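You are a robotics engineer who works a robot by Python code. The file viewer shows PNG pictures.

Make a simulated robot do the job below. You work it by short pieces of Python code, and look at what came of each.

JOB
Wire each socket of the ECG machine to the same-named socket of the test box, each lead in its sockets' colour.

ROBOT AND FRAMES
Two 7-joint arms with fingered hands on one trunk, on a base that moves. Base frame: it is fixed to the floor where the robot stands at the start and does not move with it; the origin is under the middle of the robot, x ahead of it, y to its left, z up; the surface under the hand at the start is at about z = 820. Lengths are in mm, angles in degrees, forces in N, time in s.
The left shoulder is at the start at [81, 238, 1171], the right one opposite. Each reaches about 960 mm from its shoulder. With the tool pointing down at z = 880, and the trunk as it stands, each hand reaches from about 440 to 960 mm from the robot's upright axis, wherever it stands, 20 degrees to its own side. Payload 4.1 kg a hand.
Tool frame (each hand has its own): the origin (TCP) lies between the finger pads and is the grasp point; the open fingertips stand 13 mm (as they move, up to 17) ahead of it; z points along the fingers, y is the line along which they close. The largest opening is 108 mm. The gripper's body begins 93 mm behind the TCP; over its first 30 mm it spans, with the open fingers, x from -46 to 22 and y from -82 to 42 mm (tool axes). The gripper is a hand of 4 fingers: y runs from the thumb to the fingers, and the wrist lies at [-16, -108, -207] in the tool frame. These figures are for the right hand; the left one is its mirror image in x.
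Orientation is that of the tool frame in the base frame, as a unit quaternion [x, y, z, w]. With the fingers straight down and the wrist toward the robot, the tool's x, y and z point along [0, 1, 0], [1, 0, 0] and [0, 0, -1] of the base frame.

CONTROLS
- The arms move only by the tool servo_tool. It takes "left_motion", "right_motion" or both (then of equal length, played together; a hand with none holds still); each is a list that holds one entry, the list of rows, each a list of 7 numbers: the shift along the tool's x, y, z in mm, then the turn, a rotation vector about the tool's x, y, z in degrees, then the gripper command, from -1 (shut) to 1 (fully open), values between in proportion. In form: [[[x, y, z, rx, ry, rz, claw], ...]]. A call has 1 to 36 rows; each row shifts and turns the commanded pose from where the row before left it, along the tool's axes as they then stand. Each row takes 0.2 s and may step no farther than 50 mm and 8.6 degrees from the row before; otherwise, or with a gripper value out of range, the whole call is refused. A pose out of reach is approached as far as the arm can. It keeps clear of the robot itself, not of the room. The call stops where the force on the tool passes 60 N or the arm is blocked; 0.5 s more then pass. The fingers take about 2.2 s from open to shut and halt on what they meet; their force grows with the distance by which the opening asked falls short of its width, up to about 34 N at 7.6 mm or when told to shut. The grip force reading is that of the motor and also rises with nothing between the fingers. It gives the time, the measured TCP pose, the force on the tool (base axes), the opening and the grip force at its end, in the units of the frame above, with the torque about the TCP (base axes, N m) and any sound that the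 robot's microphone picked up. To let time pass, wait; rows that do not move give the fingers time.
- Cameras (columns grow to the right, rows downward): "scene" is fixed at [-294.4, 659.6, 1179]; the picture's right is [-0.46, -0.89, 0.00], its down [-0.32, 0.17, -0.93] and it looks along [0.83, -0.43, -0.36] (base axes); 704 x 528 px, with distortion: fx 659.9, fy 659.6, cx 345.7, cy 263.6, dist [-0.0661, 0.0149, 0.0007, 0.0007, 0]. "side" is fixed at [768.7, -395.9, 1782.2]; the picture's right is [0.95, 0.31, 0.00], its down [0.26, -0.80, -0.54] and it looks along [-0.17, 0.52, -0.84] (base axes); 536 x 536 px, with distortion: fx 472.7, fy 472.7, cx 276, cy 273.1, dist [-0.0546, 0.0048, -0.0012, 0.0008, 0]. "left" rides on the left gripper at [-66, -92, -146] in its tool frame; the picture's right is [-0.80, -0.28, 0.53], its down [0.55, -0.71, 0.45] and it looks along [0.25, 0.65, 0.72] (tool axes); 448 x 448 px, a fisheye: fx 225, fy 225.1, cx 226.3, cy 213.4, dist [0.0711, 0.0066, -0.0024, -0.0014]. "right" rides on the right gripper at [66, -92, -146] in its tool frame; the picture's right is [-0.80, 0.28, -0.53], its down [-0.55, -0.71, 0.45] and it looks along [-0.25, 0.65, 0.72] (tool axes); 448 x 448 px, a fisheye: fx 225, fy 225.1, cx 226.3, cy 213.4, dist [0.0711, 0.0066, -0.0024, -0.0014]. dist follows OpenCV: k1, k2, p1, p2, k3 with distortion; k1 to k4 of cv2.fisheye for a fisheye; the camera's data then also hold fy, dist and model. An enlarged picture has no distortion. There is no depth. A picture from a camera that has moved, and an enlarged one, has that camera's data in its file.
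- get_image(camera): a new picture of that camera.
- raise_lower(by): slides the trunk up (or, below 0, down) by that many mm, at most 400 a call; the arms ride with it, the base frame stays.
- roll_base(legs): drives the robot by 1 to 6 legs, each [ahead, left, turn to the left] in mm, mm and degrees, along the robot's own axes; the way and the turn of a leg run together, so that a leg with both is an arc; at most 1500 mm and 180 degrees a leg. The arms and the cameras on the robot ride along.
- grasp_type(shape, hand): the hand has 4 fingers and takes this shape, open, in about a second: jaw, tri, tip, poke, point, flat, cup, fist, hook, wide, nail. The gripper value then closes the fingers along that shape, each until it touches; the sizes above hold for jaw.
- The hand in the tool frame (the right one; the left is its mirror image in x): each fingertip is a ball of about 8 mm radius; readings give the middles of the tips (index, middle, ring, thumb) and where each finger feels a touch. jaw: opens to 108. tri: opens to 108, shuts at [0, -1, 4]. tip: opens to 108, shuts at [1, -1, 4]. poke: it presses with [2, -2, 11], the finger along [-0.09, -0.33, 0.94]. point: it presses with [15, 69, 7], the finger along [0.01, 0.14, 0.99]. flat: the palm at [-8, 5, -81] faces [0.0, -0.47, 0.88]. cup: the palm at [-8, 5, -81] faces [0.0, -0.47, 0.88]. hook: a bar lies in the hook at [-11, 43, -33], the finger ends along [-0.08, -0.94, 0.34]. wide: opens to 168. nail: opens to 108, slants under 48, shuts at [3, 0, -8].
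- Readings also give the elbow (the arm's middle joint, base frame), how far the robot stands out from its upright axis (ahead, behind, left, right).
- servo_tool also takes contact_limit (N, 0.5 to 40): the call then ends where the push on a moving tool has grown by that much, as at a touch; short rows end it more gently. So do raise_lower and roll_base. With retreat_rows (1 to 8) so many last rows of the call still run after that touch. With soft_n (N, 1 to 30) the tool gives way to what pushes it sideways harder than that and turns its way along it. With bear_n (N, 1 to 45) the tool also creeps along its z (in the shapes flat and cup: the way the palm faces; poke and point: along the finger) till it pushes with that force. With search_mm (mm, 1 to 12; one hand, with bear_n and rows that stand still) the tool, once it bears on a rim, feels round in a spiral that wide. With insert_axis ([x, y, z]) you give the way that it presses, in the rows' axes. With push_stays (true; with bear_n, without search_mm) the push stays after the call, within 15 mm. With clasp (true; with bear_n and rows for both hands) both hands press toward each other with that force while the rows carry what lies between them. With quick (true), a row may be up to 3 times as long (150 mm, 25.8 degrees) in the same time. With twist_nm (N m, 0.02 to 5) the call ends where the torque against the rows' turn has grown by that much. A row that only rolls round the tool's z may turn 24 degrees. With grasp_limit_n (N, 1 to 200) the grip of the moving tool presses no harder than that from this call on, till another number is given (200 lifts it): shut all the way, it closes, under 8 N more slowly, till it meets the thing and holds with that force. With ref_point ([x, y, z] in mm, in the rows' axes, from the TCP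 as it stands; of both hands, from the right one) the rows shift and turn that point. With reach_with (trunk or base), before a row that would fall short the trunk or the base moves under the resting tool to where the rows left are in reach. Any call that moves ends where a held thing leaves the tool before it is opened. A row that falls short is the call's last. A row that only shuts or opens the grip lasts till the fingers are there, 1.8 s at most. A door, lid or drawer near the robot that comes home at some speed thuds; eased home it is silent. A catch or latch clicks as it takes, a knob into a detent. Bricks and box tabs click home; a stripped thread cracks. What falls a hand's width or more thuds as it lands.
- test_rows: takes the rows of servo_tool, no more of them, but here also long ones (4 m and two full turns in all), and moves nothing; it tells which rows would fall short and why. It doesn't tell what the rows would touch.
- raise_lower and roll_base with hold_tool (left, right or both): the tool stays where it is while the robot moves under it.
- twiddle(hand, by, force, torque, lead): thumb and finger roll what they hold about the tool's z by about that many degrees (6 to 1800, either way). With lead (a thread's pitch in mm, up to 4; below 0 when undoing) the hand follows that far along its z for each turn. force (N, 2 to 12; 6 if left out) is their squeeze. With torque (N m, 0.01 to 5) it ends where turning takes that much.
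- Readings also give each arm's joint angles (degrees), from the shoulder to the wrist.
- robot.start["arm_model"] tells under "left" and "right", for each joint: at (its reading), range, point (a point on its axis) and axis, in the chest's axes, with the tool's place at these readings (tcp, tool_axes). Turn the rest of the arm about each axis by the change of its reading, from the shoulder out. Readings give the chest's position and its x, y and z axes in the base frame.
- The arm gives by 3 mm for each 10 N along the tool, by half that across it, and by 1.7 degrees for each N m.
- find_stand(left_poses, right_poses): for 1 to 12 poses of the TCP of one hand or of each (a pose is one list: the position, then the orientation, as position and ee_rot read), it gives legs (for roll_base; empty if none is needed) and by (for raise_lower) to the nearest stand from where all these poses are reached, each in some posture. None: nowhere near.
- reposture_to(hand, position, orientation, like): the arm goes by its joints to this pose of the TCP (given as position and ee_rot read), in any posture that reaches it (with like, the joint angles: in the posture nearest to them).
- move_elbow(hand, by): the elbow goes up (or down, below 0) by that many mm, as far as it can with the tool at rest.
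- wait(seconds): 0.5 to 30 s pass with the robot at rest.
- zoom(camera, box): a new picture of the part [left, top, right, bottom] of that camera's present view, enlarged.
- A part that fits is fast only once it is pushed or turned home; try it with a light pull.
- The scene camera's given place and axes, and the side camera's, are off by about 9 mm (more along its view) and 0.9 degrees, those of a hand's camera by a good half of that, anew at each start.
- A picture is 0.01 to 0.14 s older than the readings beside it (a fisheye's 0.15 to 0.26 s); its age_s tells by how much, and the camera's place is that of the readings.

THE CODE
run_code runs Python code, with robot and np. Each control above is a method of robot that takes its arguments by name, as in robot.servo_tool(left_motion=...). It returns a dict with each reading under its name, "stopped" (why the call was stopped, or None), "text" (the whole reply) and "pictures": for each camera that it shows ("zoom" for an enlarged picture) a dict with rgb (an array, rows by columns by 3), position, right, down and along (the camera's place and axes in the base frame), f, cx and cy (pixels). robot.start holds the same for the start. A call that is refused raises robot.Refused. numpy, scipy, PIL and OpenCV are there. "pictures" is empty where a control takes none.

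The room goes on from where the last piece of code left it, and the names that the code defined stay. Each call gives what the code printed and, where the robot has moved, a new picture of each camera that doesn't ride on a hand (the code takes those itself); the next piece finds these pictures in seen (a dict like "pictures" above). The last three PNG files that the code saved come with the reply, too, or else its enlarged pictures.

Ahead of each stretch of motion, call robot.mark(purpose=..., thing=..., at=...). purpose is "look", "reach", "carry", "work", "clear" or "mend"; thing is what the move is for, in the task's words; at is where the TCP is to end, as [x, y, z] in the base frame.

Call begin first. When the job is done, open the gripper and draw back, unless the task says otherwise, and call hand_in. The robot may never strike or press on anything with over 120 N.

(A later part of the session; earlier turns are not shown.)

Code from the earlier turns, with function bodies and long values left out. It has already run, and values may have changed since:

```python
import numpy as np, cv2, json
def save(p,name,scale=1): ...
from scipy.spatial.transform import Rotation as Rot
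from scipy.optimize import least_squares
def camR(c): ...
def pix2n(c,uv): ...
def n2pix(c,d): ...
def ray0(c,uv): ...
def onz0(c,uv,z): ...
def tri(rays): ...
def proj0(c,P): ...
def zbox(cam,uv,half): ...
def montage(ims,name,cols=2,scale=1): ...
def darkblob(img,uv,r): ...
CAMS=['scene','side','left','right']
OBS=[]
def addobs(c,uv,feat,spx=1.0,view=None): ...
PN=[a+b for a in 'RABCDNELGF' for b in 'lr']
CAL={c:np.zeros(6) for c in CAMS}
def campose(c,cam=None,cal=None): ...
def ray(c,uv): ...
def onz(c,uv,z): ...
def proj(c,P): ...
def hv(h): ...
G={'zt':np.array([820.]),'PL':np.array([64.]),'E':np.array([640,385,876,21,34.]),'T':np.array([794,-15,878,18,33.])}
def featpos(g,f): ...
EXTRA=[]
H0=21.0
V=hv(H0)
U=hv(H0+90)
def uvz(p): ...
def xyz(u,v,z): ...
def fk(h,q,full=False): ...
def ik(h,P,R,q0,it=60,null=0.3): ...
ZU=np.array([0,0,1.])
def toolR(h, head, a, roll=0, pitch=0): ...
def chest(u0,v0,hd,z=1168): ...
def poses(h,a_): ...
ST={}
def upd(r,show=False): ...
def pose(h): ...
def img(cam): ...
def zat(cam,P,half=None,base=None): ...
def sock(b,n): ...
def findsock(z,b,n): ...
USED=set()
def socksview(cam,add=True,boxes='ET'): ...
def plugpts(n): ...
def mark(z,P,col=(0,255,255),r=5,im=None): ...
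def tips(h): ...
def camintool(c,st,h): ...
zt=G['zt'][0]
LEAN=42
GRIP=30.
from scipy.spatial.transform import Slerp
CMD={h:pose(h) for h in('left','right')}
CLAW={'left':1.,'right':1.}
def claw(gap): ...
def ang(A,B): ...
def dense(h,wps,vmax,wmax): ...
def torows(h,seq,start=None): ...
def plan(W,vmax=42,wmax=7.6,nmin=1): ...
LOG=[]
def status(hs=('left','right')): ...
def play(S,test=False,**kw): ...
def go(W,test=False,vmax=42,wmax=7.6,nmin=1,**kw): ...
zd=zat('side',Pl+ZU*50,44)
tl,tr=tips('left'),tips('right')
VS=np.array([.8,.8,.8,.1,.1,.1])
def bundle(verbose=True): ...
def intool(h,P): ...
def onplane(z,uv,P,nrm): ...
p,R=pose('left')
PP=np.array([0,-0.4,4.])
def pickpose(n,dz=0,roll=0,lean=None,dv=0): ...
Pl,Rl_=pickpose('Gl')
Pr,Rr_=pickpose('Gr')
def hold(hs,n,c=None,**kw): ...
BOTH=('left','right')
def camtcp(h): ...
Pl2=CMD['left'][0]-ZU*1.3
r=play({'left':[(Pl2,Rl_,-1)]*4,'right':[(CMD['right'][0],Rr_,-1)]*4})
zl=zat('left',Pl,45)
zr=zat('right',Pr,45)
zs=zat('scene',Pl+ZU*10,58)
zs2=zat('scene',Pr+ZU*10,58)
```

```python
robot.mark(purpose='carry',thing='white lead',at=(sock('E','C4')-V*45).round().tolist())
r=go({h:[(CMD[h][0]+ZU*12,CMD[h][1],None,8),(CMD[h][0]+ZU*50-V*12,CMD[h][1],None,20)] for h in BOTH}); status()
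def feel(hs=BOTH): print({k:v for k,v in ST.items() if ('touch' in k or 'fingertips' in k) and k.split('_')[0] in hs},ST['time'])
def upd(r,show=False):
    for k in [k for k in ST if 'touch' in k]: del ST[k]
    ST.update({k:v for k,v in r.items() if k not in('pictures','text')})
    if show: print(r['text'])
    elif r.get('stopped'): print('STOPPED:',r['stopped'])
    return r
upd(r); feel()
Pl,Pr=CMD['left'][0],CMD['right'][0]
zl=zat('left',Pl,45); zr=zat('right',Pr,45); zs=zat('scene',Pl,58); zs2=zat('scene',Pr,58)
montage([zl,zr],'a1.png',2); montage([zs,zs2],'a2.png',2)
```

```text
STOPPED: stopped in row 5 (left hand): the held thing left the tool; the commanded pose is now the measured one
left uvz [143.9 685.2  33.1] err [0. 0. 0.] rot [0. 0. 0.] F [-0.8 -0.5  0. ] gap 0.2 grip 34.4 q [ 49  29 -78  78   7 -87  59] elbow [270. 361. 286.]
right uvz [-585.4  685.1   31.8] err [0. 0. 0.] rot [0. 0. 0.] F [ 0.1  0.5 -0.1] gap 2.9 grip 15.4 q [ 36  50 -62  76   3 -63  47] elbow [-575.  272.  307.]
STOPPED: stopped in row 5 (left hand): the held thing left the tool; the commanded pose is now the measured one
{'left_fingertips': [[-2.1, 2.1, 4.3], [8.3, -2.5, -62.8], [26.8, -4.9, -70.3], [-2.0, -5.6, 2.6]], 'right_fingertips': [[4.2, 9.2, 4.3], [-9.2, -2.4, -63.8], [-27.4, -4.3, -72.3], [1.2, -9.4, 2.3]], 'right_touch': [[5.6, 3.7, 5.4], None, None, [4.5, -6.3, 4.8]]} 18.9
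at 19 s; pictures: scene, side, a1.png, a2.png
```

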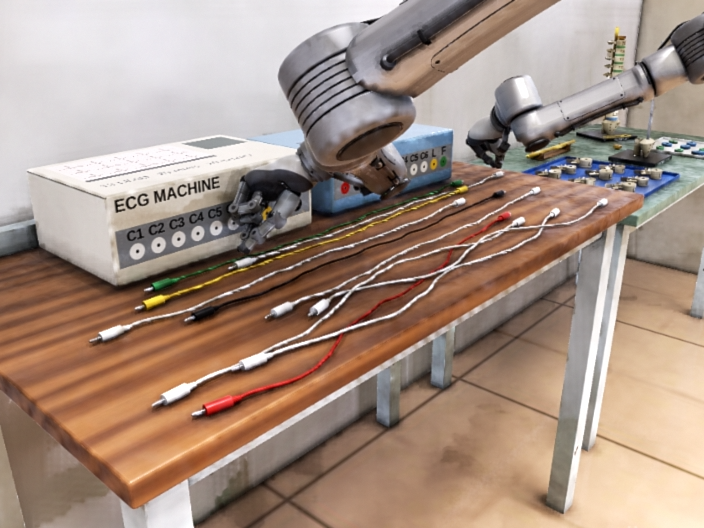

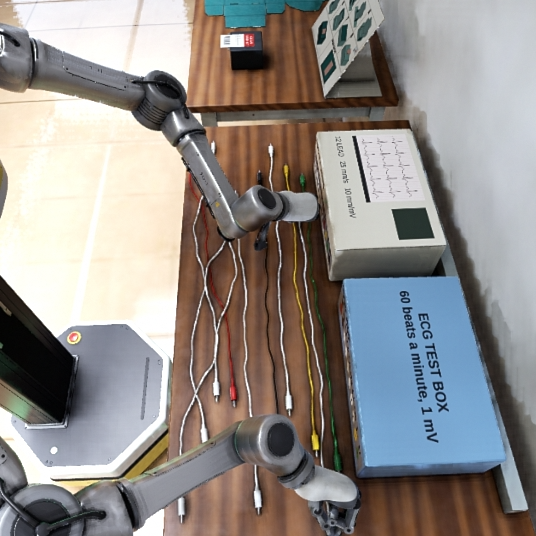

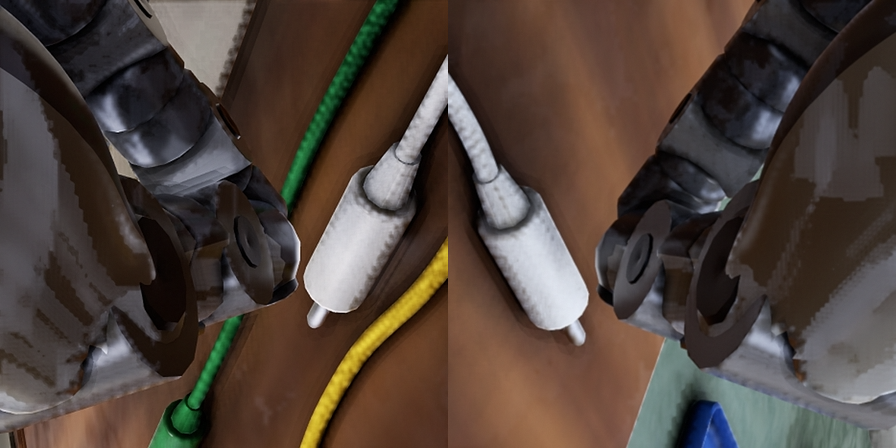

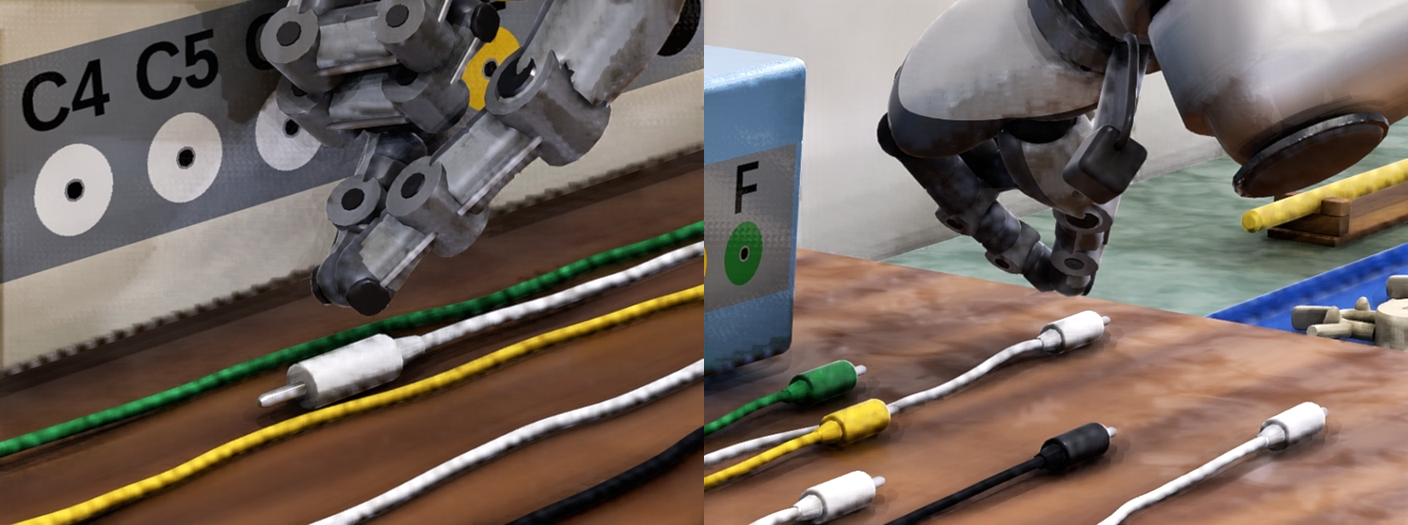

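```python
def plugfrom(obs,z=6.4):
    # obs: list of (pic, tip px or None, relief-end px or None); plug on the table
    def f(x):
        t=np.array([x[0],x[1],zt+z]); e=t-hv(x[2])*52.1; r=[]
        for c,a,b in obs:
            for P,uv in((t,a),(e,b)):
                if uv is not None:
                    o,d=ray(c,uv); r+=list(np.cross(P-o,d[0]))
        return np.array(r)
    c,a,b=[o for o in obs if o[1] is not None and o[2] is not None][0]
    A,B=onz(c,[a,b],zt+z); s=least_squares(f,[A[0],A[1],np.degrees(np.arctan2(*(A-B)[1::-1]))])
    print('plug',uvz([s.x[0],s.x[1],zt+z]),round(s.x[2]-H0,1),'res',np.abs(s.fun).max().round(1)); return s.x
zt=G['zt'][0]
PLUG={n:G[n].copy() for n in PN}
PLUG['Gl']=plugfrom([(zl,(315,326),(408,152)),(zs,(259,402),(425,342))])
PLUG['Gr']=plugfrom([(zr,(131,344),(37,173)),(zs2,(405,320),(333,345))])
print('yellow',uvz(onz(zl,[(320,415),(365,345),(420,280)],zt+2.3)),'green',uvz(onz(zl,[(295,200),(330,100),(225,345)],zt+2.3)))
def pickpose(n,dz=0,roll=0,lean=None,dv=0,grip=None):
    h='left' if n[1]=='l' else 'right'; x=PLUG[n]
    R=toolR(h,x[2],LEAN if lean is None else lean,roll); c=np.array([x[0],x[1],zt+7.6+dz])-hv(x[2])*(grip or GRIP)+V*dv
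    return c-R@PP,R
print(uvz(pickpose('Gl')[0]),uvz(pickpose('Gr')[0]))
print(LOG[-1][:600])
```

```text
plug [179.3 679.7   6.4] 90.8 res 1.1
plug [-617.8  676.2    6.4] -90.8 res 0.5
yellow [[199.1 669.9   2.3]
 [171.6 670.1   2.3]
 [146.3 667.9   2.3]] green [[175.9 705.7   2.3]
 [148.3 709.3   2.3]
 [235.7 705.7   2.3]]
[146.6 680.5  10.6] [-585.1  677.    10.6]
time: 18.9
left_position: [588.1, 379.9, 853.1]
left_ee_rot: [0.534, 0.766, 0.204, -0.295]
left_ft_force: [-0.2, -0.9, 0.0]
left_torque: [0.02, -0.01, -0.01]
left_finger_gap: 0.2
left_grasp_force: 34.4
left_shape: tip
left_fingertips: [[-2.1, 2.1, 4.3], [8.3, -2.5, -62.8], [26.8, -4.9, -70.3], [-2.0, -5.6, 2.6]]
left_joint angles: [49.3, 29.3, -77.8, 78.2, 7.0, -87.4, 58.7]
left_elbow: [240.6, 381.6, 1105.8]
right_position: [849.4, -301.0, 851.8]
right_ee_rot: [0.528, 0.77, -0.202, 0.295]
right_ft_force: [0.4, 0.3, -0.1]
right_torque: [-0.03, 0.04, 0.01]
right_finger_gap: 2.9
right_grasp_force
at 19 s; pictures: none, as the robot has not moved
```

```python
Pl,Rl_=pickpose('Gl',-0.8);Pr,Rr_=pickpose('Gr',-0.3)
robot.mark(purpose='mend',thing='white lead',at=Pl.round().tolist())
CLAW['left']=CLAW['right']=claw(19)
r=go({'left':[(Pl+ZU*20,Rl_,None,1.5),(Pl,Rl_,None,7)],'right':[(Pr+ZU*20,Rr_,None,1.5),(Pr,Rr_,None,7)]}); status(); feel()
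r=hold(BOTH,1,-1,grasp_limit_n=5); status(); feel()
```

```text
left uvz [147.1 678.8  11.2] err [ 0.5 -1.7  1.4] rot [-0.3 -0.1  0.2] F [-0.4  0.7  5. ] gap 19.7 grip 0.1 q [ 48  28 -78  75   6 -86  60] elbow [264. 356. 275.]
right uvz [-584.4  677.8   12.3] err [0.7 0.8 2. ] rot [-0.3  0.   0.4] F [0.6 0.3 3.7] gap 20.3 grip 0.1 q [ 35  48 -62  74   1 -62  49] elbow [-570.  265.  293.]
{'left_fingertips': [[0.8, 16.4, 3.6], [9.6, -4.0, -51.1], [26.9, -7.8, -59.6], [0.3, -18.0, 3.3]], 'right_fingertips': [[0.5, 17.1, 4.6], [-9.9, -4.1, -51.4], [-26.5, -6.8, -59.8], [-0.8, -18.0, 2.8]], 'left_touch': [[-3.3, 18.5, 12.2], None, None, [-3.2, -20.6, 12.4]], 'right_touch': [[3.5, 19.4, 12.4], None, None, None]} 21.8
left uvz [148.7 679.   13.4] err [ 2.2 -1.5  3.6] rot [-0.4  0.  -0.1] F [-1.4  1.3  7.8] gap 4.9 grip 0.0 q [ 48  28 -78  75   6 -86  60] elbow [264. 356. 275.]
right uvz [-585.1  677.6   12.7] err [0.  0.6 2.4] rot [-0.3  0.1  0.6] F [0.8 2.6 5.3] gap 6.7 grip 0.0 q [ 35  48 -62  74   1 -61  49] elbow [-570.  265.  293.]
{'left_fingertips': [[0.4, 12.8, 5.4], [9.6, -4.0, -51.1], [26.9, -7.8, -59.6], [0.3, -14.1, 4.1]], 'right_fingertips': [[0.6, 13.0, 5.6], [-9.9, -4.1, -51.4], [-26.5, -6.8, -59.8], [-0.3, -12.8, 2.8]], 'left_touch': [[-2.4, 16.4, 14.1], None, None, [-4.1, -18.1, 14.2]], 'right_touch': [[2.8, 16.0, 14.5], None, None, None]} 22.5
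at 23 s; pictures: scene, side
```

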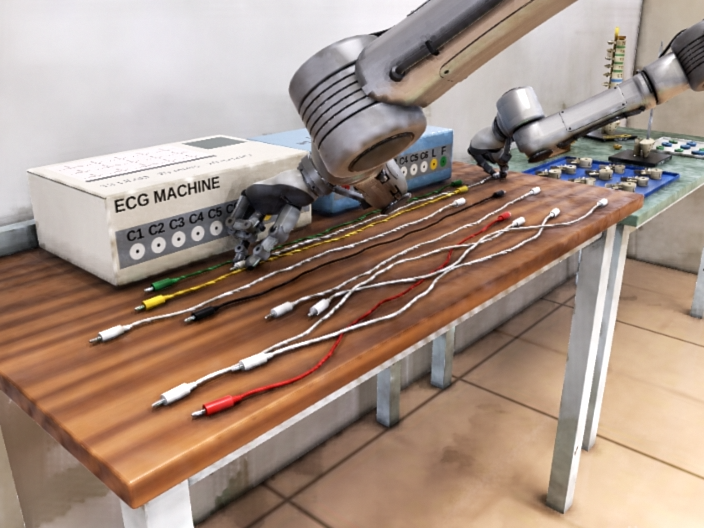

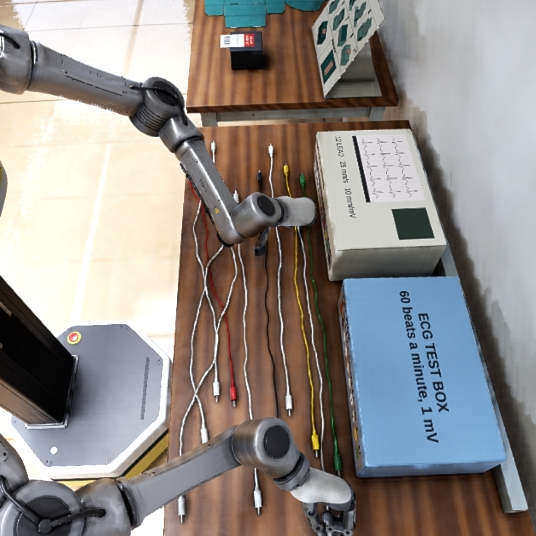

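```python
print(LOG[-1][-700:])
r=hold(BOTH,2); status(); feel()
zl=zat('left',Pl,45); zr=zat('right',Pr,45); zs=zat('scene',Pl+ZU*10,58); zs2=zat('scene',Pr+ZU*10,58)
montage([zl,zr],'a1.png',2); montage([zs,zs2],'a2.png',2)
```

```text
-0.15, 0.01]
right_finger_gap: 6.7
right_grasp_force: 0.0
right_shape: tip
right_fingertips: [[0.6, 13.0, 5.6], [-9.9, -4.1, -51.4], [-26.5, -6.8, -59.8], [-0.3, -12.8, 2.8]]
right_touch: [[2.8, 16.0, 14.5], -, -, -]
right_joint angles: [34.9, 48.5, -62.5, 73.7, 0.9, -61.4, 49.1]
right_elbow: [451.4, -436.8, 1113.3]
left joints allow a turn about the tool's z of: [110.0, -60.0]
right joints allow a turn about the tool's z of: [80.0, -100.0]
trunk travel left (down, up): [-825.0, 115.0]
robot x, y, heading: [12.5, -83.5, 20.6]
stands out: [744.0, 289.0, 421.0, 562.0]
chest position: [16.5, -83.7, 1318.9]
chest axes: [[0.9347, 0.3554, -0.0032], [-0.3554, 0.9347, 0.0007], [0.0033, 0.0005, 1.0]]
left uvz [148.6 679.2  13.5] err [ 2.  -1.4  3.7] rot [-0.3  0.1  0.1] F [-0.4  1.7  8.4] gap 0.0 grip 5.5 q [ 48  28 -78  75   6 -86  60] elbow [265. 354. 277.]
right uvz [-583.9  675.2   13.5] err [ 1.3 -1.8  3.2] rot [-0.3 -0.2  0.4] F [0.9 1.1 5.9] gap 2.9 grip 5.3 q [ 35  48 -62  74   1 -62  49] elbow [-570.  265.  293.]
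{'left_fingertips': [[-1.3, 8.4, 6.4], [9.4, -3.5, -60.8], [27.2, -5.9, -67.9], [0.3, -14.1, 4.1]], 'right_fingertips': [[0.8, 10.2, 5.2], [-8.9, -3.3, -61.4], [-26.6, -5.6, -70.5], [-0.3, -12.8, 2.8]], 'left_touch': [[-2.9, 3.6, 6.3], None, None, [-2.2, -11.0, 7.9]], 'right_touch': [[3.5, 8.7, 10.6], None, None, [2.0, -6.9, 4.7]]} 24.0
at 24 s; pictures: scene, side, a1.png, a2.png
```

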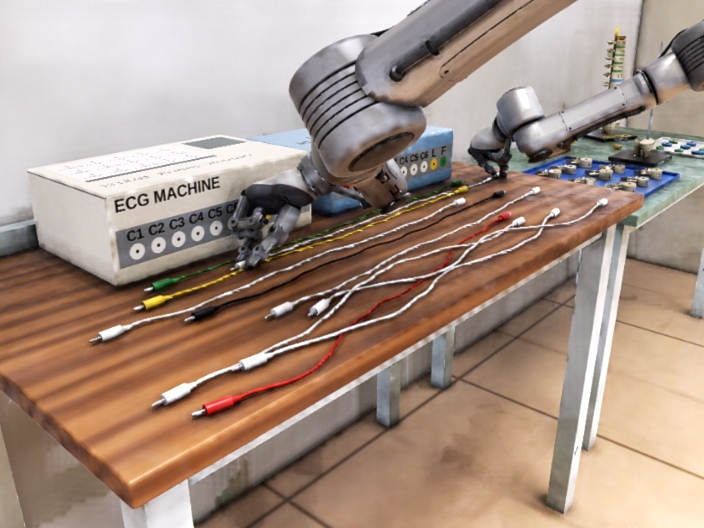

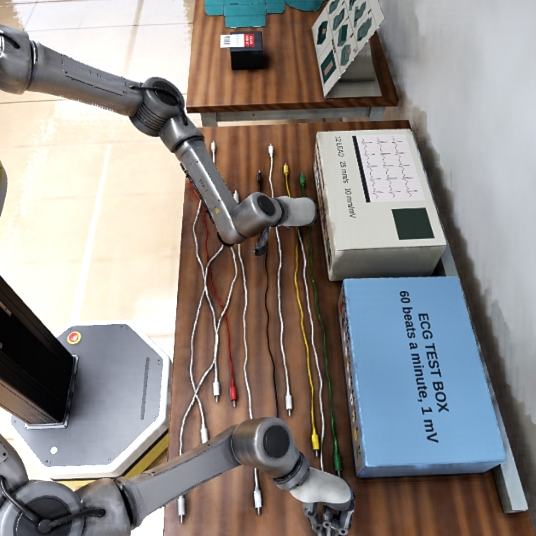

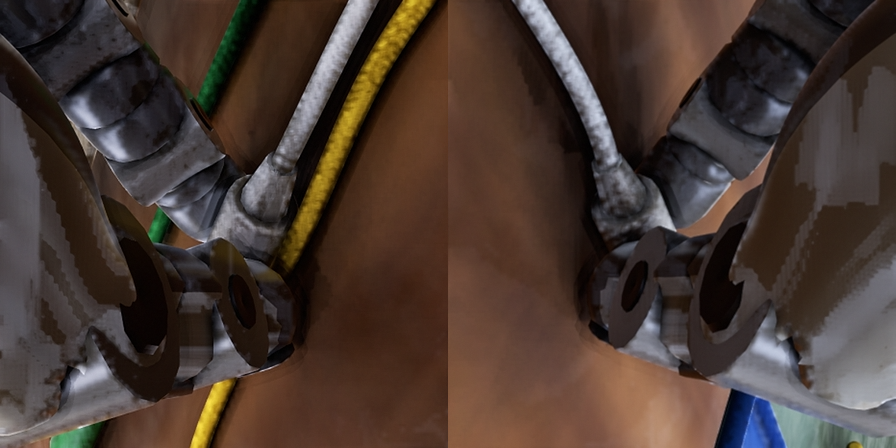

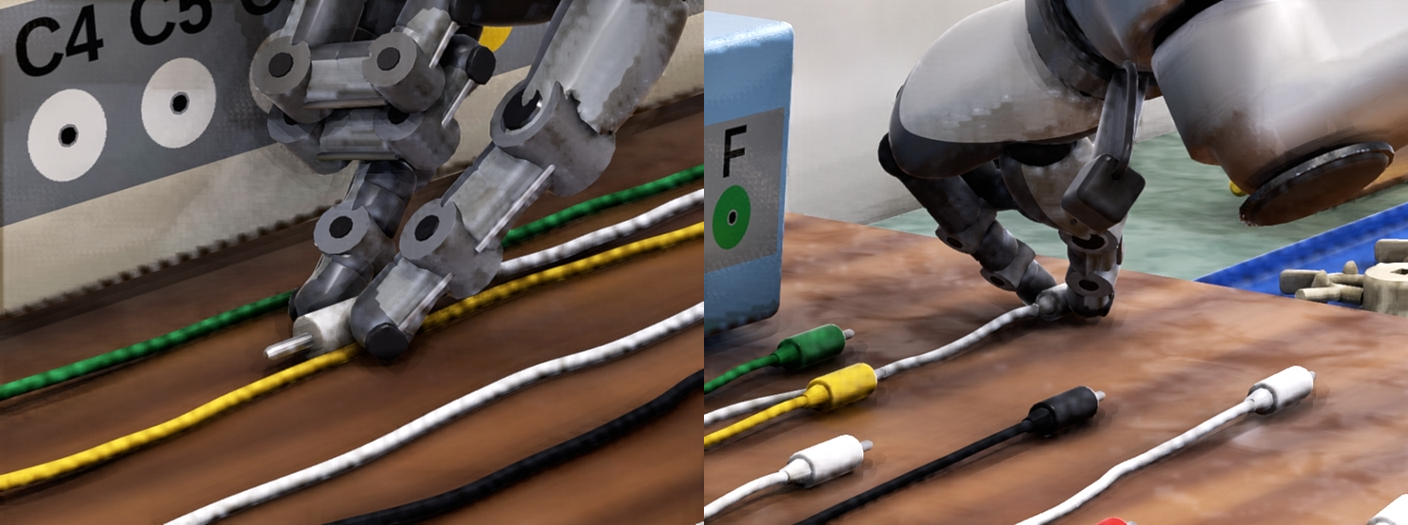

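```python
robot.mark(purpose='carry',thing='white lead',at=(sock('E','C4')-V*45).round().tolist())
r=go({h:[(CMD[h][0]+ZU*24,CMD[h][1],None,7)] for h in BOTH}); status(); feel()
Pl,Pr=CMD['left'][0],CMD['right'][0]
zl=zat('left',Pl,45); zr=zat('right',Pr,45); zs=zat('scene',Pl,58); zs2=zat('scene',Pr,58)
montage([zl,zr],'a1.png',2); montage([zs,zs2],'a2.png',2)
```

```text
left uvz [146.9 679.   33.2] err [ 0.4 -1.6 -0.6] rot [-0.2  0.   0.2] F [-0.5 -0.2 -0.6] gap 0.0 grip 3.3 q [ 49  30 -78  79   7 -89  60] elbow [276. 361. 288.]
right uvz [-584.5  674.6   34.2] err [ 0.7 -2.4 -0.1] rot [0.  0.1 0.3] F [-0.6 -0.2  0. ] gap 6.0 grip 3.1 q [ 35  51 -62  78   3 -64  48] elbow [-584.  266.  305.]
{'left_fingertips': [[-1.7, 9.0, 6.2], [8.7, -3.0, -58.1], [26.7, -6.2, -67.1], [0.1, -12.5, 5.4]], 'right_fingertips': [[0.8, 10.2, 5.2], [-9.1, -4.4, -57.4], [-26.7, -5.9, -67.2], [-0.3, -12.8, 2.8]], 'left_touch': [[-1.9, 4.7, 6.5], None, None, [-1.9, -6.8, 6.7]], 'right_touch': [[2.2, 5.6, 5.6], None, None, [2.6, -6.9, 4.1]]} 26.1
at 26 s; pictures: scene, side, a1.png, a2.png
```

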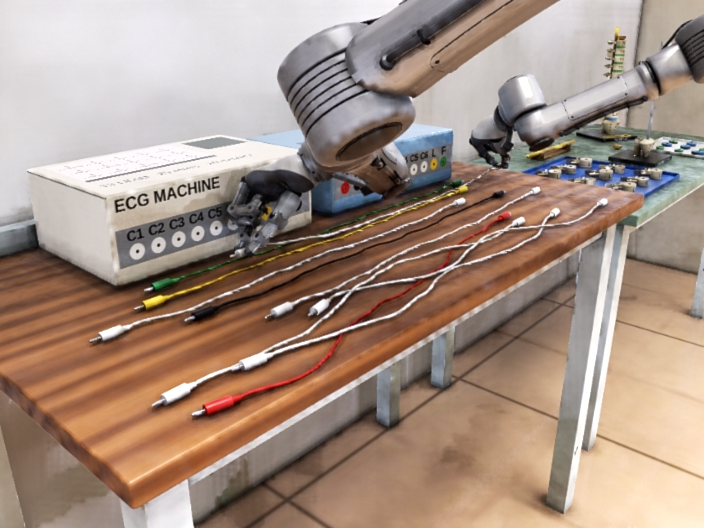

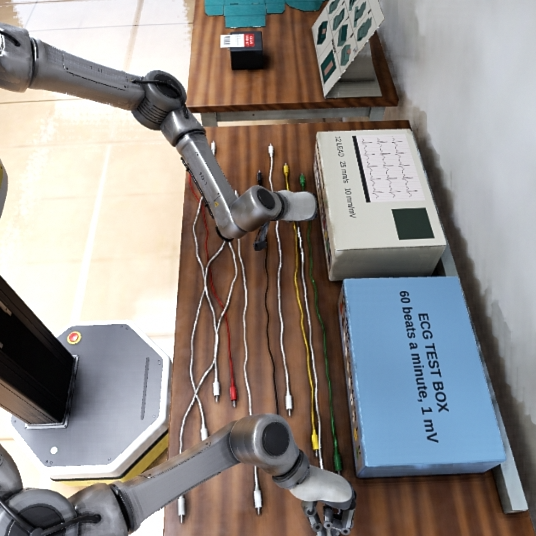

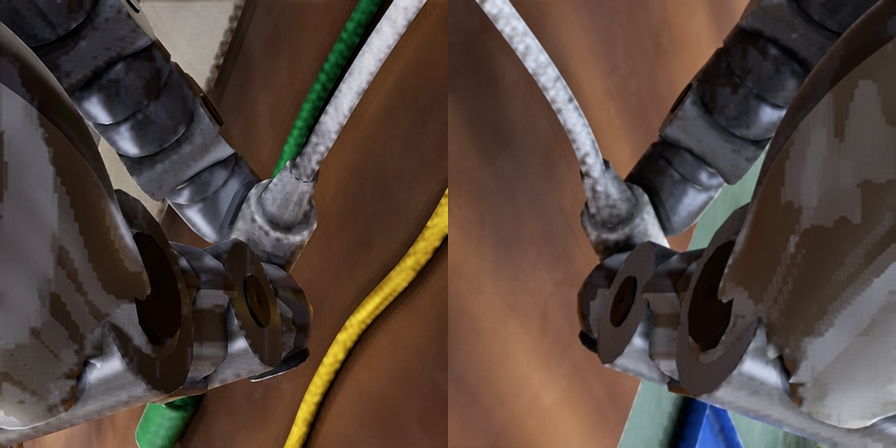

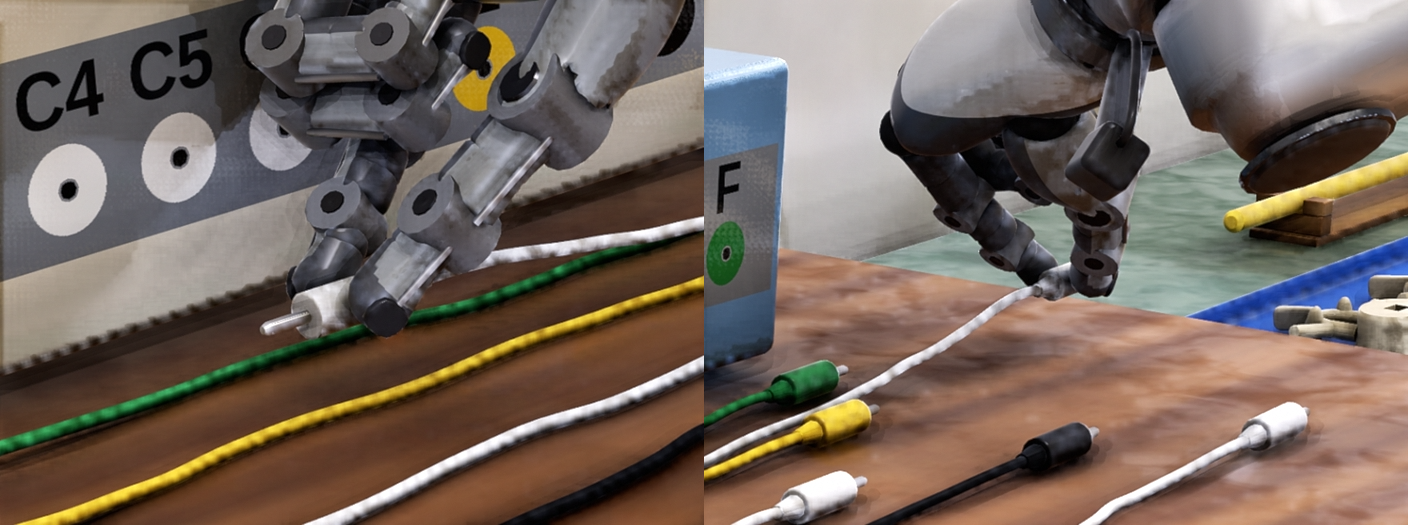

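```python
def axtool(h,lean=None):
    R=toolR(h,0,LEAN if lean is None else lean); return R.T@hv(0),R.T@ZU
TIP={};AX={}
for h in BOTH:
    a,up=axtool(h); AX[h]=a; TIP[h]=a*32-up*6.5+np.array([0,-1.,0])
BOX={'left':'E','right':'T'}
def minrot(a,b):
    a=a/np.linalg.norm(a);b=b/np.linalg.norm(b); c=np.cross(a,b); s=np.linalg.norm(c)
    return np.eye(3) if s<1e-9 else Rot.from_rotvec(c/s*np.arctan2(s,a@b)).as_matrix()
def inspose(h,n,d,roll=0,off=np.zeros(3)):
    # pin tip d mm in front of the socket (negative: inside)
    b=BOX[h]; nrm=hv(G[b][3]); R=toolR(h,G[b][3],LEAN,roll); R=minrot(R@AX[h],nrm)@R
    return sock(b,n)-nrm*d+off-R@TIP[h],R
def between(A,B,s): return Slerp([0,1],Rot.from_matrix(np.array([A,B])))(s).as_matrix()
Pl,Rl_=inspose('left','C4',10);Pr,Rr_=inspose('right','C4',10)
W={'left':[(xyz(160,660,70),between(CMD['left'][1],Rl_,0.35)),(Pl-V*22+ZU*5,between(CMD['left'][1],Rl_,0.9)),(Pl,Rl_,None,14)],
   'right':[(xyz(-490,655,110),between(CMD['right'][1],Rr_,0.35)),(Pr-V*26+ZU*14-U*15,between(CMD['right'][1],Rr_,0.9)),(Pr,Rr_,None,14)]}
r=go(W); status(); feel()
def tipw(h): p,R=CMD[h]; return np.array([p+R@TIP[h],p+R@(TIP[h]-AX[h]*52)])
def views(h,cams,half={}):
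    out=[]
    for c in cams:
        z=zat(c,CMD[h][0]+V*12,half.get(c)); out.append(z)
    return out
VL=views('left',['side','right','left','scene']); VR=views('right',['side','left','right','scene'])
montage([mark(z,np.r_[tipw('left'),[sock('E','C4')]]) for z in VL[:3]]+[mark(z,np.r_[tipw('right'),[sock('T','C4')]]) for z in VR[:3]],'a1.png',3)
montage([mark(VL[3],tipw('left')),mark(VR[3],tipw('right'))],'a2.png',2)
```

```text
left uvz [187.2 694.3  56.1] err [ 1.1 -1.5 -0.9] rot [-0.3 -0.  -0.1] F [ 0.8  1.4 -0.4] gap 0.0 grip 2.7 q [ 47  58 -81  77 -15  13  26] elbow [435. 292. 373.]
right uvz [-318.9  699.5   56.5] err [-0.1 -1.3 -0.4] rot [-0.3 -0.2  0. ] F [-0.8 -0.5 -0.6] gap 5.5 grip 2.9 q [ 51  56 -88  85   8   2   8] elbow [-588.  314.  385.]
{'left_fingertips': [[-1.9, 9.0, 5.7], [8.6, -2.7, -58.8], [26.2, -7.2, -66.3], [0.1, -12.5, 5.4]], 'right_fingertips': [[0.8, 10.2, 5.2], [-9.1, -4.4, -57.4], [-26.6, -7.2, -65.8], [-0.3, -12.8, 2.8]], 'left_touch': [[-2.3, 4.0, 6.8], None, None, [-2.2, -6.9, 5.9]], 'right_touch': [[1.7, 4.2, 6.6], None, None, [2.0, -5.9, 5.3]]} 30.1
at 30 s; pictures: scene, side, a1.png, a2.png
```

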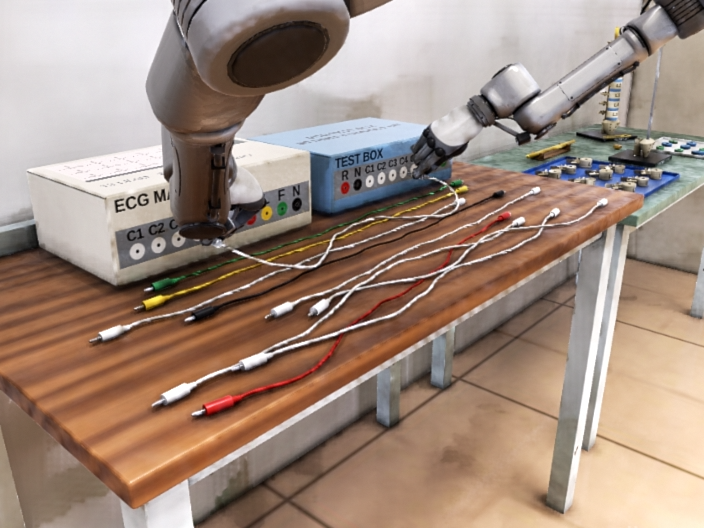

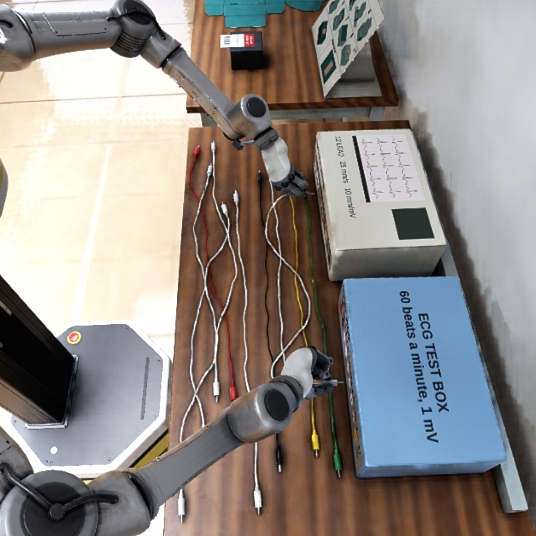

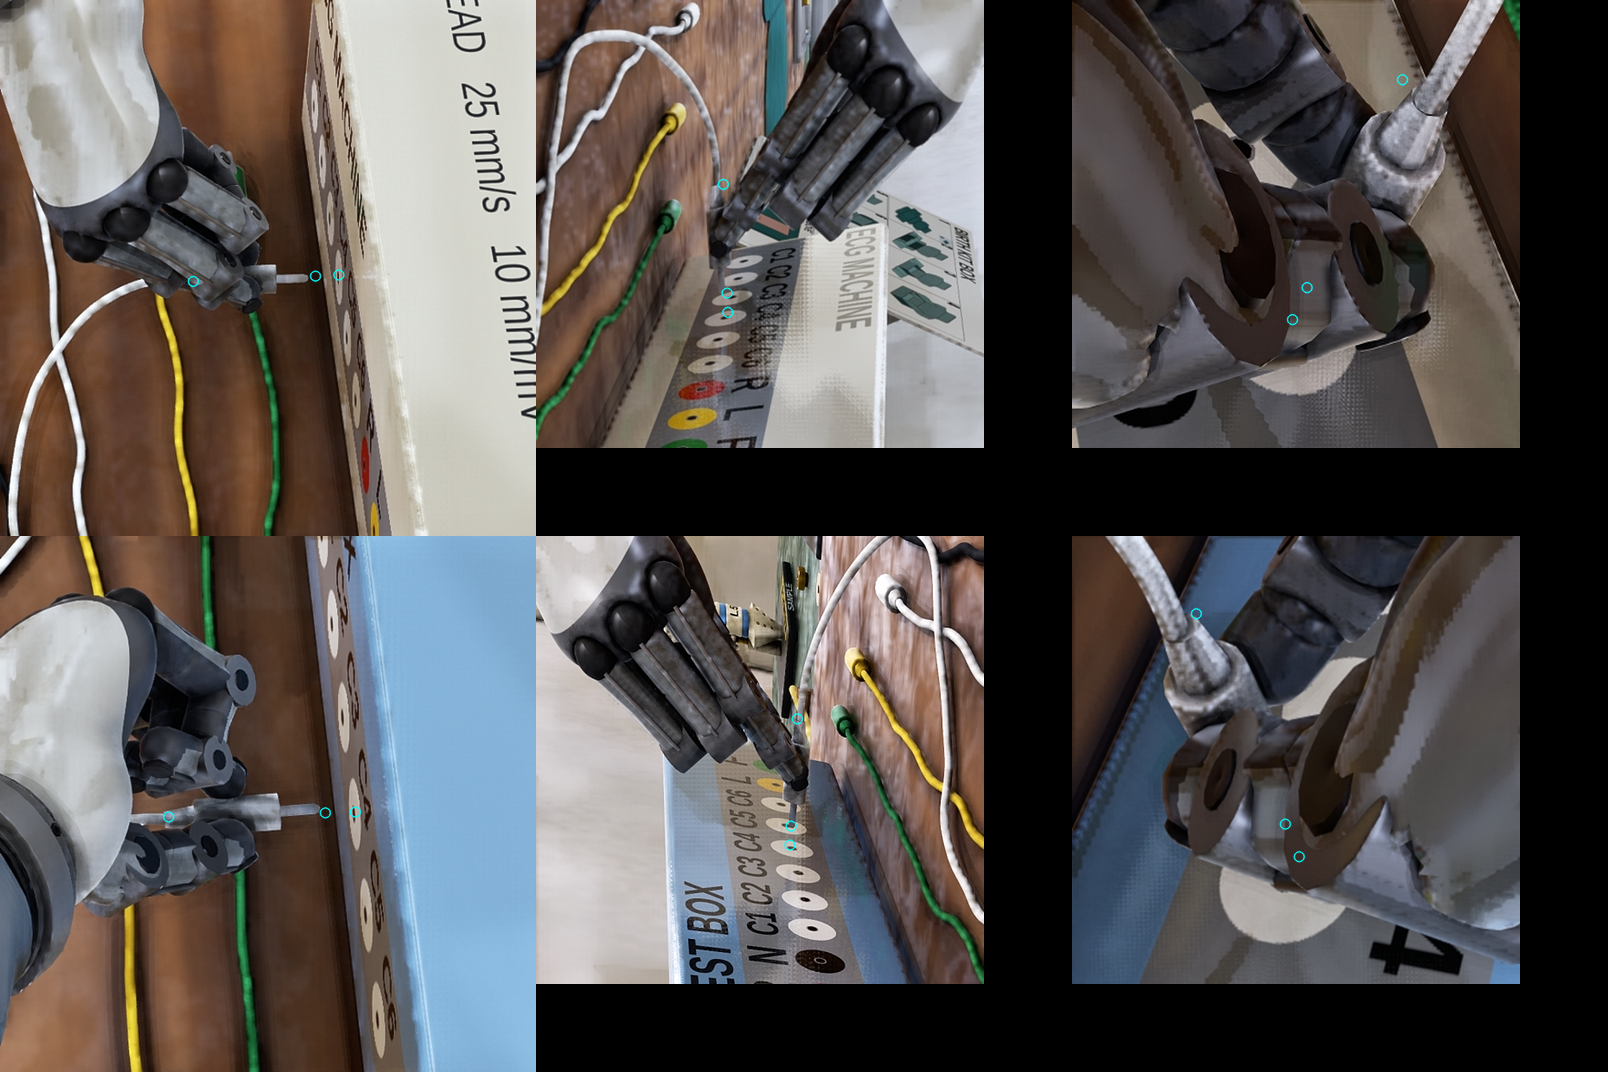

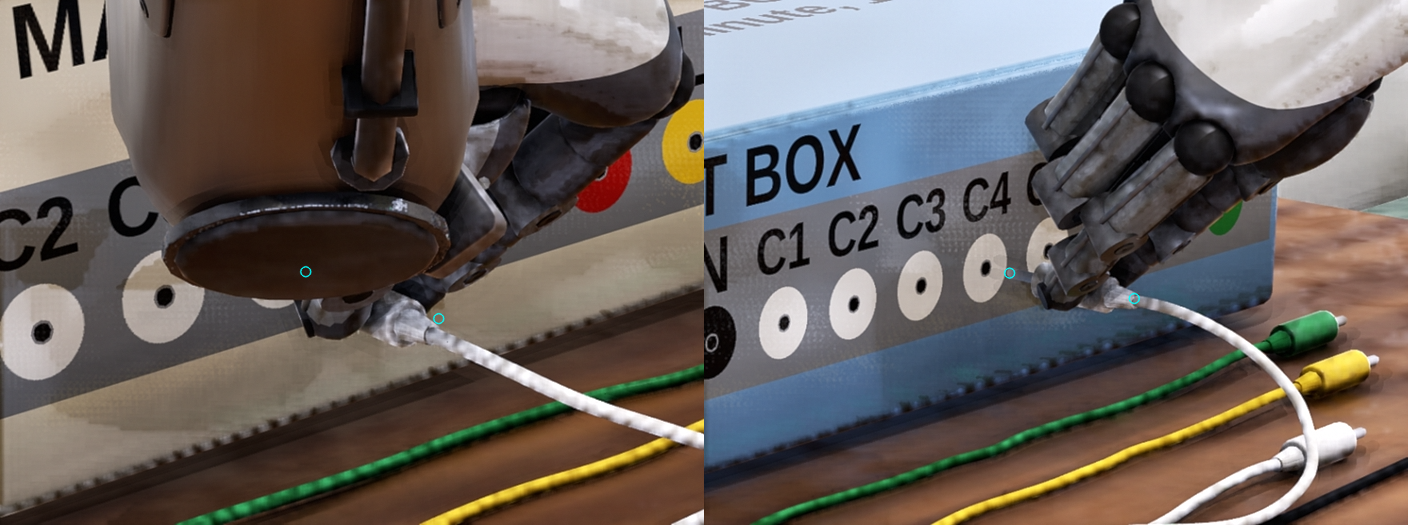

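```python
def campose(c,cam=None,cal=None):
    k=CAL[c['cam']]+G.get('v'+c.get('view',''),0); R=camR(c); p=np.array(c['position'],float)
    return p+k[:3]@R, Rot.from_rotvec(np.radians(k[3:])).as_matrix()@R
def socksview(cam,add=True,boxes='ET',groups=(['C1','C2'],['C3','C4'],['C5','C6','L'])):
    c=img(cam); out=[]
    for b in boxes:
        for grp in groups:
            grp=[n for n in grp if (b,n) not in USED]
            if not grp: continue
            P=np.mean([sock(b,n) for n in grp],0); uv=proj(c,P)[0]
            if cam in('left','right') and (np.hypot(*(uv-224))>235 or uv.min()<5 or uv.max()>443): continue
            z=zat(cam,P,base=c)
            for n in grp:
                f=findsock(z,b,n)
                if f is not None:
                    out.append(f"{b}{n}:{f[1][0]:.1f},{f[1][1]:.1f}")
                    if add: addobs(z,f[0],('S',b,n),1.0)
    print(cam,' '.join(out))
socksview('left');socksview('right');socksview('scene',False)
bundle()
def crop(z,P,r=60,s=4,marks=None):
    u,v=proj(z,P)[0]; M=np.array([[s,0,s*(r-u)],[0,s,s*(r-v)]]); 
    c=dict(z); c['rgb']=cv2.warpAffine(z['rgb'],M,(2*r*s,2*r*s),flags=cv2.INTER_CUBIC); c['f']=z['f']*s; c['cx']=z['cx']*s+M[0,2]; c['cy']=z['cy']*s+M[1,2]
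    return c
cs=[crop(VL[0],tipw('left')[0]-V*10,56),crop(VL[1],tipw('left')[0]-V*10,56),crop(VR[0],tipw('right')[0]-V*10,56),crop(VR[1],tipw('right')[0]-V*10,56)]
montage([mark(c,np.r_[tipw(h),[sock(BOX[h],'C4')]]) for c,h in zip(cs,('left','left','right','right'))],'a1.png',2)
```

```text
left EC1:-0.6,1.1 EC2:-0.2,1.0 EC3:0.2,1.0 TC1:3.4,-0.4 TC2:3.5,-0.5 TC3:4.0,-0.8 TC4:4.3,-0.7
right EC1:-8.1,-0.7 EC2:-7.8,-0.6 EC4:-8.1,-0.5 EC5:-7.5,-0.8 EC6:-7.3,-0.8 EL:-6.8,-0.8 TC6:-2.9,-1.0
scene EC1:0.1,0.0 EC2:0.0,0.0 EL:0.0,0.0 TC1:-0.0,0.0 TC2:-0.0,-0.0 TC3:0.1,0.1 TC4:0.2,0.2
rms 0.87 [('left0', ('P', 'Bl', 'e'), 3.8), ('scene0', ('P', 'Cl', 'e'), 3.0), ('right0', ('S', 'E', 'N'), 2.3), ('side6.4', 'X', 2.1)]
zt [819.8] +- [0.41]
E [640.74, 391.27, 870.35, 20.85, 34.01] +- [0.46, 0.37, 0.38, 0.06, 0.04]
T [804.04, -18.01, 870.27, 19.19, 34.05] +- [0.57, 0.43, 0.39, 0.07, 0.05]
scene [-0.02, -0.1, -9.03, 0.14, 0.35, -0.11] +- [0.95, 0.7, 1.05, 0.03, 0.05, 0.03]
side [3.6, -2.78, 3.29, -0.06, -0.02, -0.26] +- [1.61, 1.22, 1.18, 0.06, 0.09, 0.05]
left [0.33, 0.33, 6.66, 0.28, 0.15, 0.52] +- [0.68, 0.65, 0.64, 0.08, 0.09, 0.08]
right [3.52, 5.76, -1.57, 0.36, -0.21, 0.82] +- [0.61, 0.87, 0.62, 0.1, 0.08, 0.07]
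at 30 s; pictures: a1.png
```

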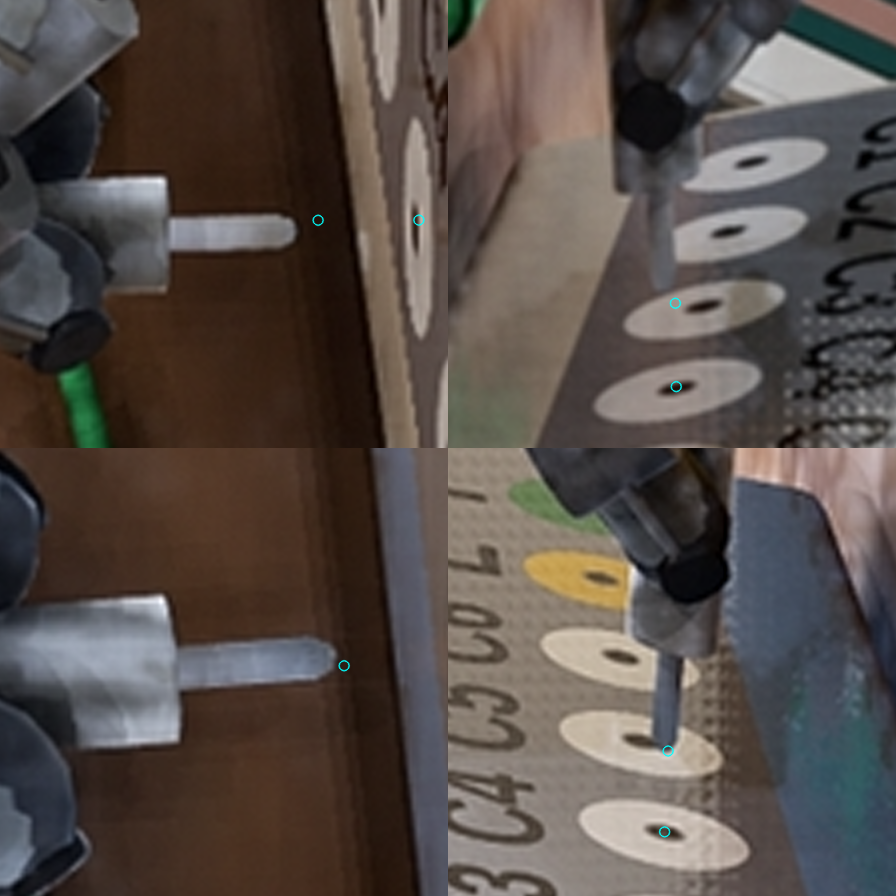

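```python
c5=crop(VR[0],sock('T','C4'),56); 
def holeside(z,b,n):
    # darkest spot inside the disc, seen at a grazing angle
    P=sock(b,n); du=hv(G[b][3]+90); g=np.arange(-7,7.01,0.25); A,B=np.meshgrid(g,g)
    m=proj(z,P+A[...,None]*du+B[...,None]*ZU).astype(np.float32).reshape(len(g),len(g),2)
    uv=proj(z,P)[0]; sub=z['rgb'].max(2).astype(float)
    yy,xx=np.mgrid[0:sub.shape[0],0:sub.shape[1]]
    bright=(abs(xx-uv[0])<12)&(abs(yy-uv[1])<45)
    return uv
montage([mark(crop(VR[0],sock('T',n),56),[sock('T',n)],r=2) for n in('C3','C4','C5')]+[mark(crop(VL[0],sock('E',n),56),[sock('E',n)],r=2) for n in('C3','C5','C6')],'a1.png',3)
def fitplug(obs,h,verbose=True):
    # obs: (pic, px, mm behind the tip, sigma mm)
    t0,e0=tipw(h); hd=G[BOX[h]][3]
    def ax(x): return hv(hd+x[3])*np.cos(np.radians(x[4]))+ZU*np.sin(np.radians(x[4]))
    def f(x):
        r=[]
        for c,uv,s,sg in obs:
            o,d=ray(c,uv); r+=list(np.cross(x[:3]-ax(x)*s-o,d[0])/sg)
        return np.r_[r,(x[:3]-t0)/5,x[3:]/8]
    s=least_squares(f,np.r_[t0,0,0]); x=s.x
    if verbose: print(h,'tip-plan uvz',uvz(x[:3])-uvz(t0),'yaw,pitch',x[3:],'res',np.abs(s.fun[:-5]).max().round(1))
    return x[:3],ax(x)
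OL=[(cs[0],(296,231),0,.3),(cs[0],(166,235),14,.3),(cs[1],(216,287),0,.4),(cs[1],(207,188),14,.4),(VL[2],(360,104),52.1,1),(VL[3],(430,331),52.1,1)]
OR_=[(cs[2],(334,209),0,.3),(cs[2],(177,221),14,.3),(cs[3],(217,298),0,.4),(cs[3],(225,200),14,.4),(VR[2],(109,92),52.1,1),(VR[3],(426,298),52.1,1)]
fitplug(OL,'left');fitplug(OR_,'right')
```

```text
left tip-plan uvz [-0.3 -1.9 -1.6] yaw,pitch [-4.3  1.5] res 3.0
right tip-plan uvz [ 0.4 -0.1  0.3] yaw,pitch [0.5 0.5] res 2.2
at 30 s; pictures: a1.png
```

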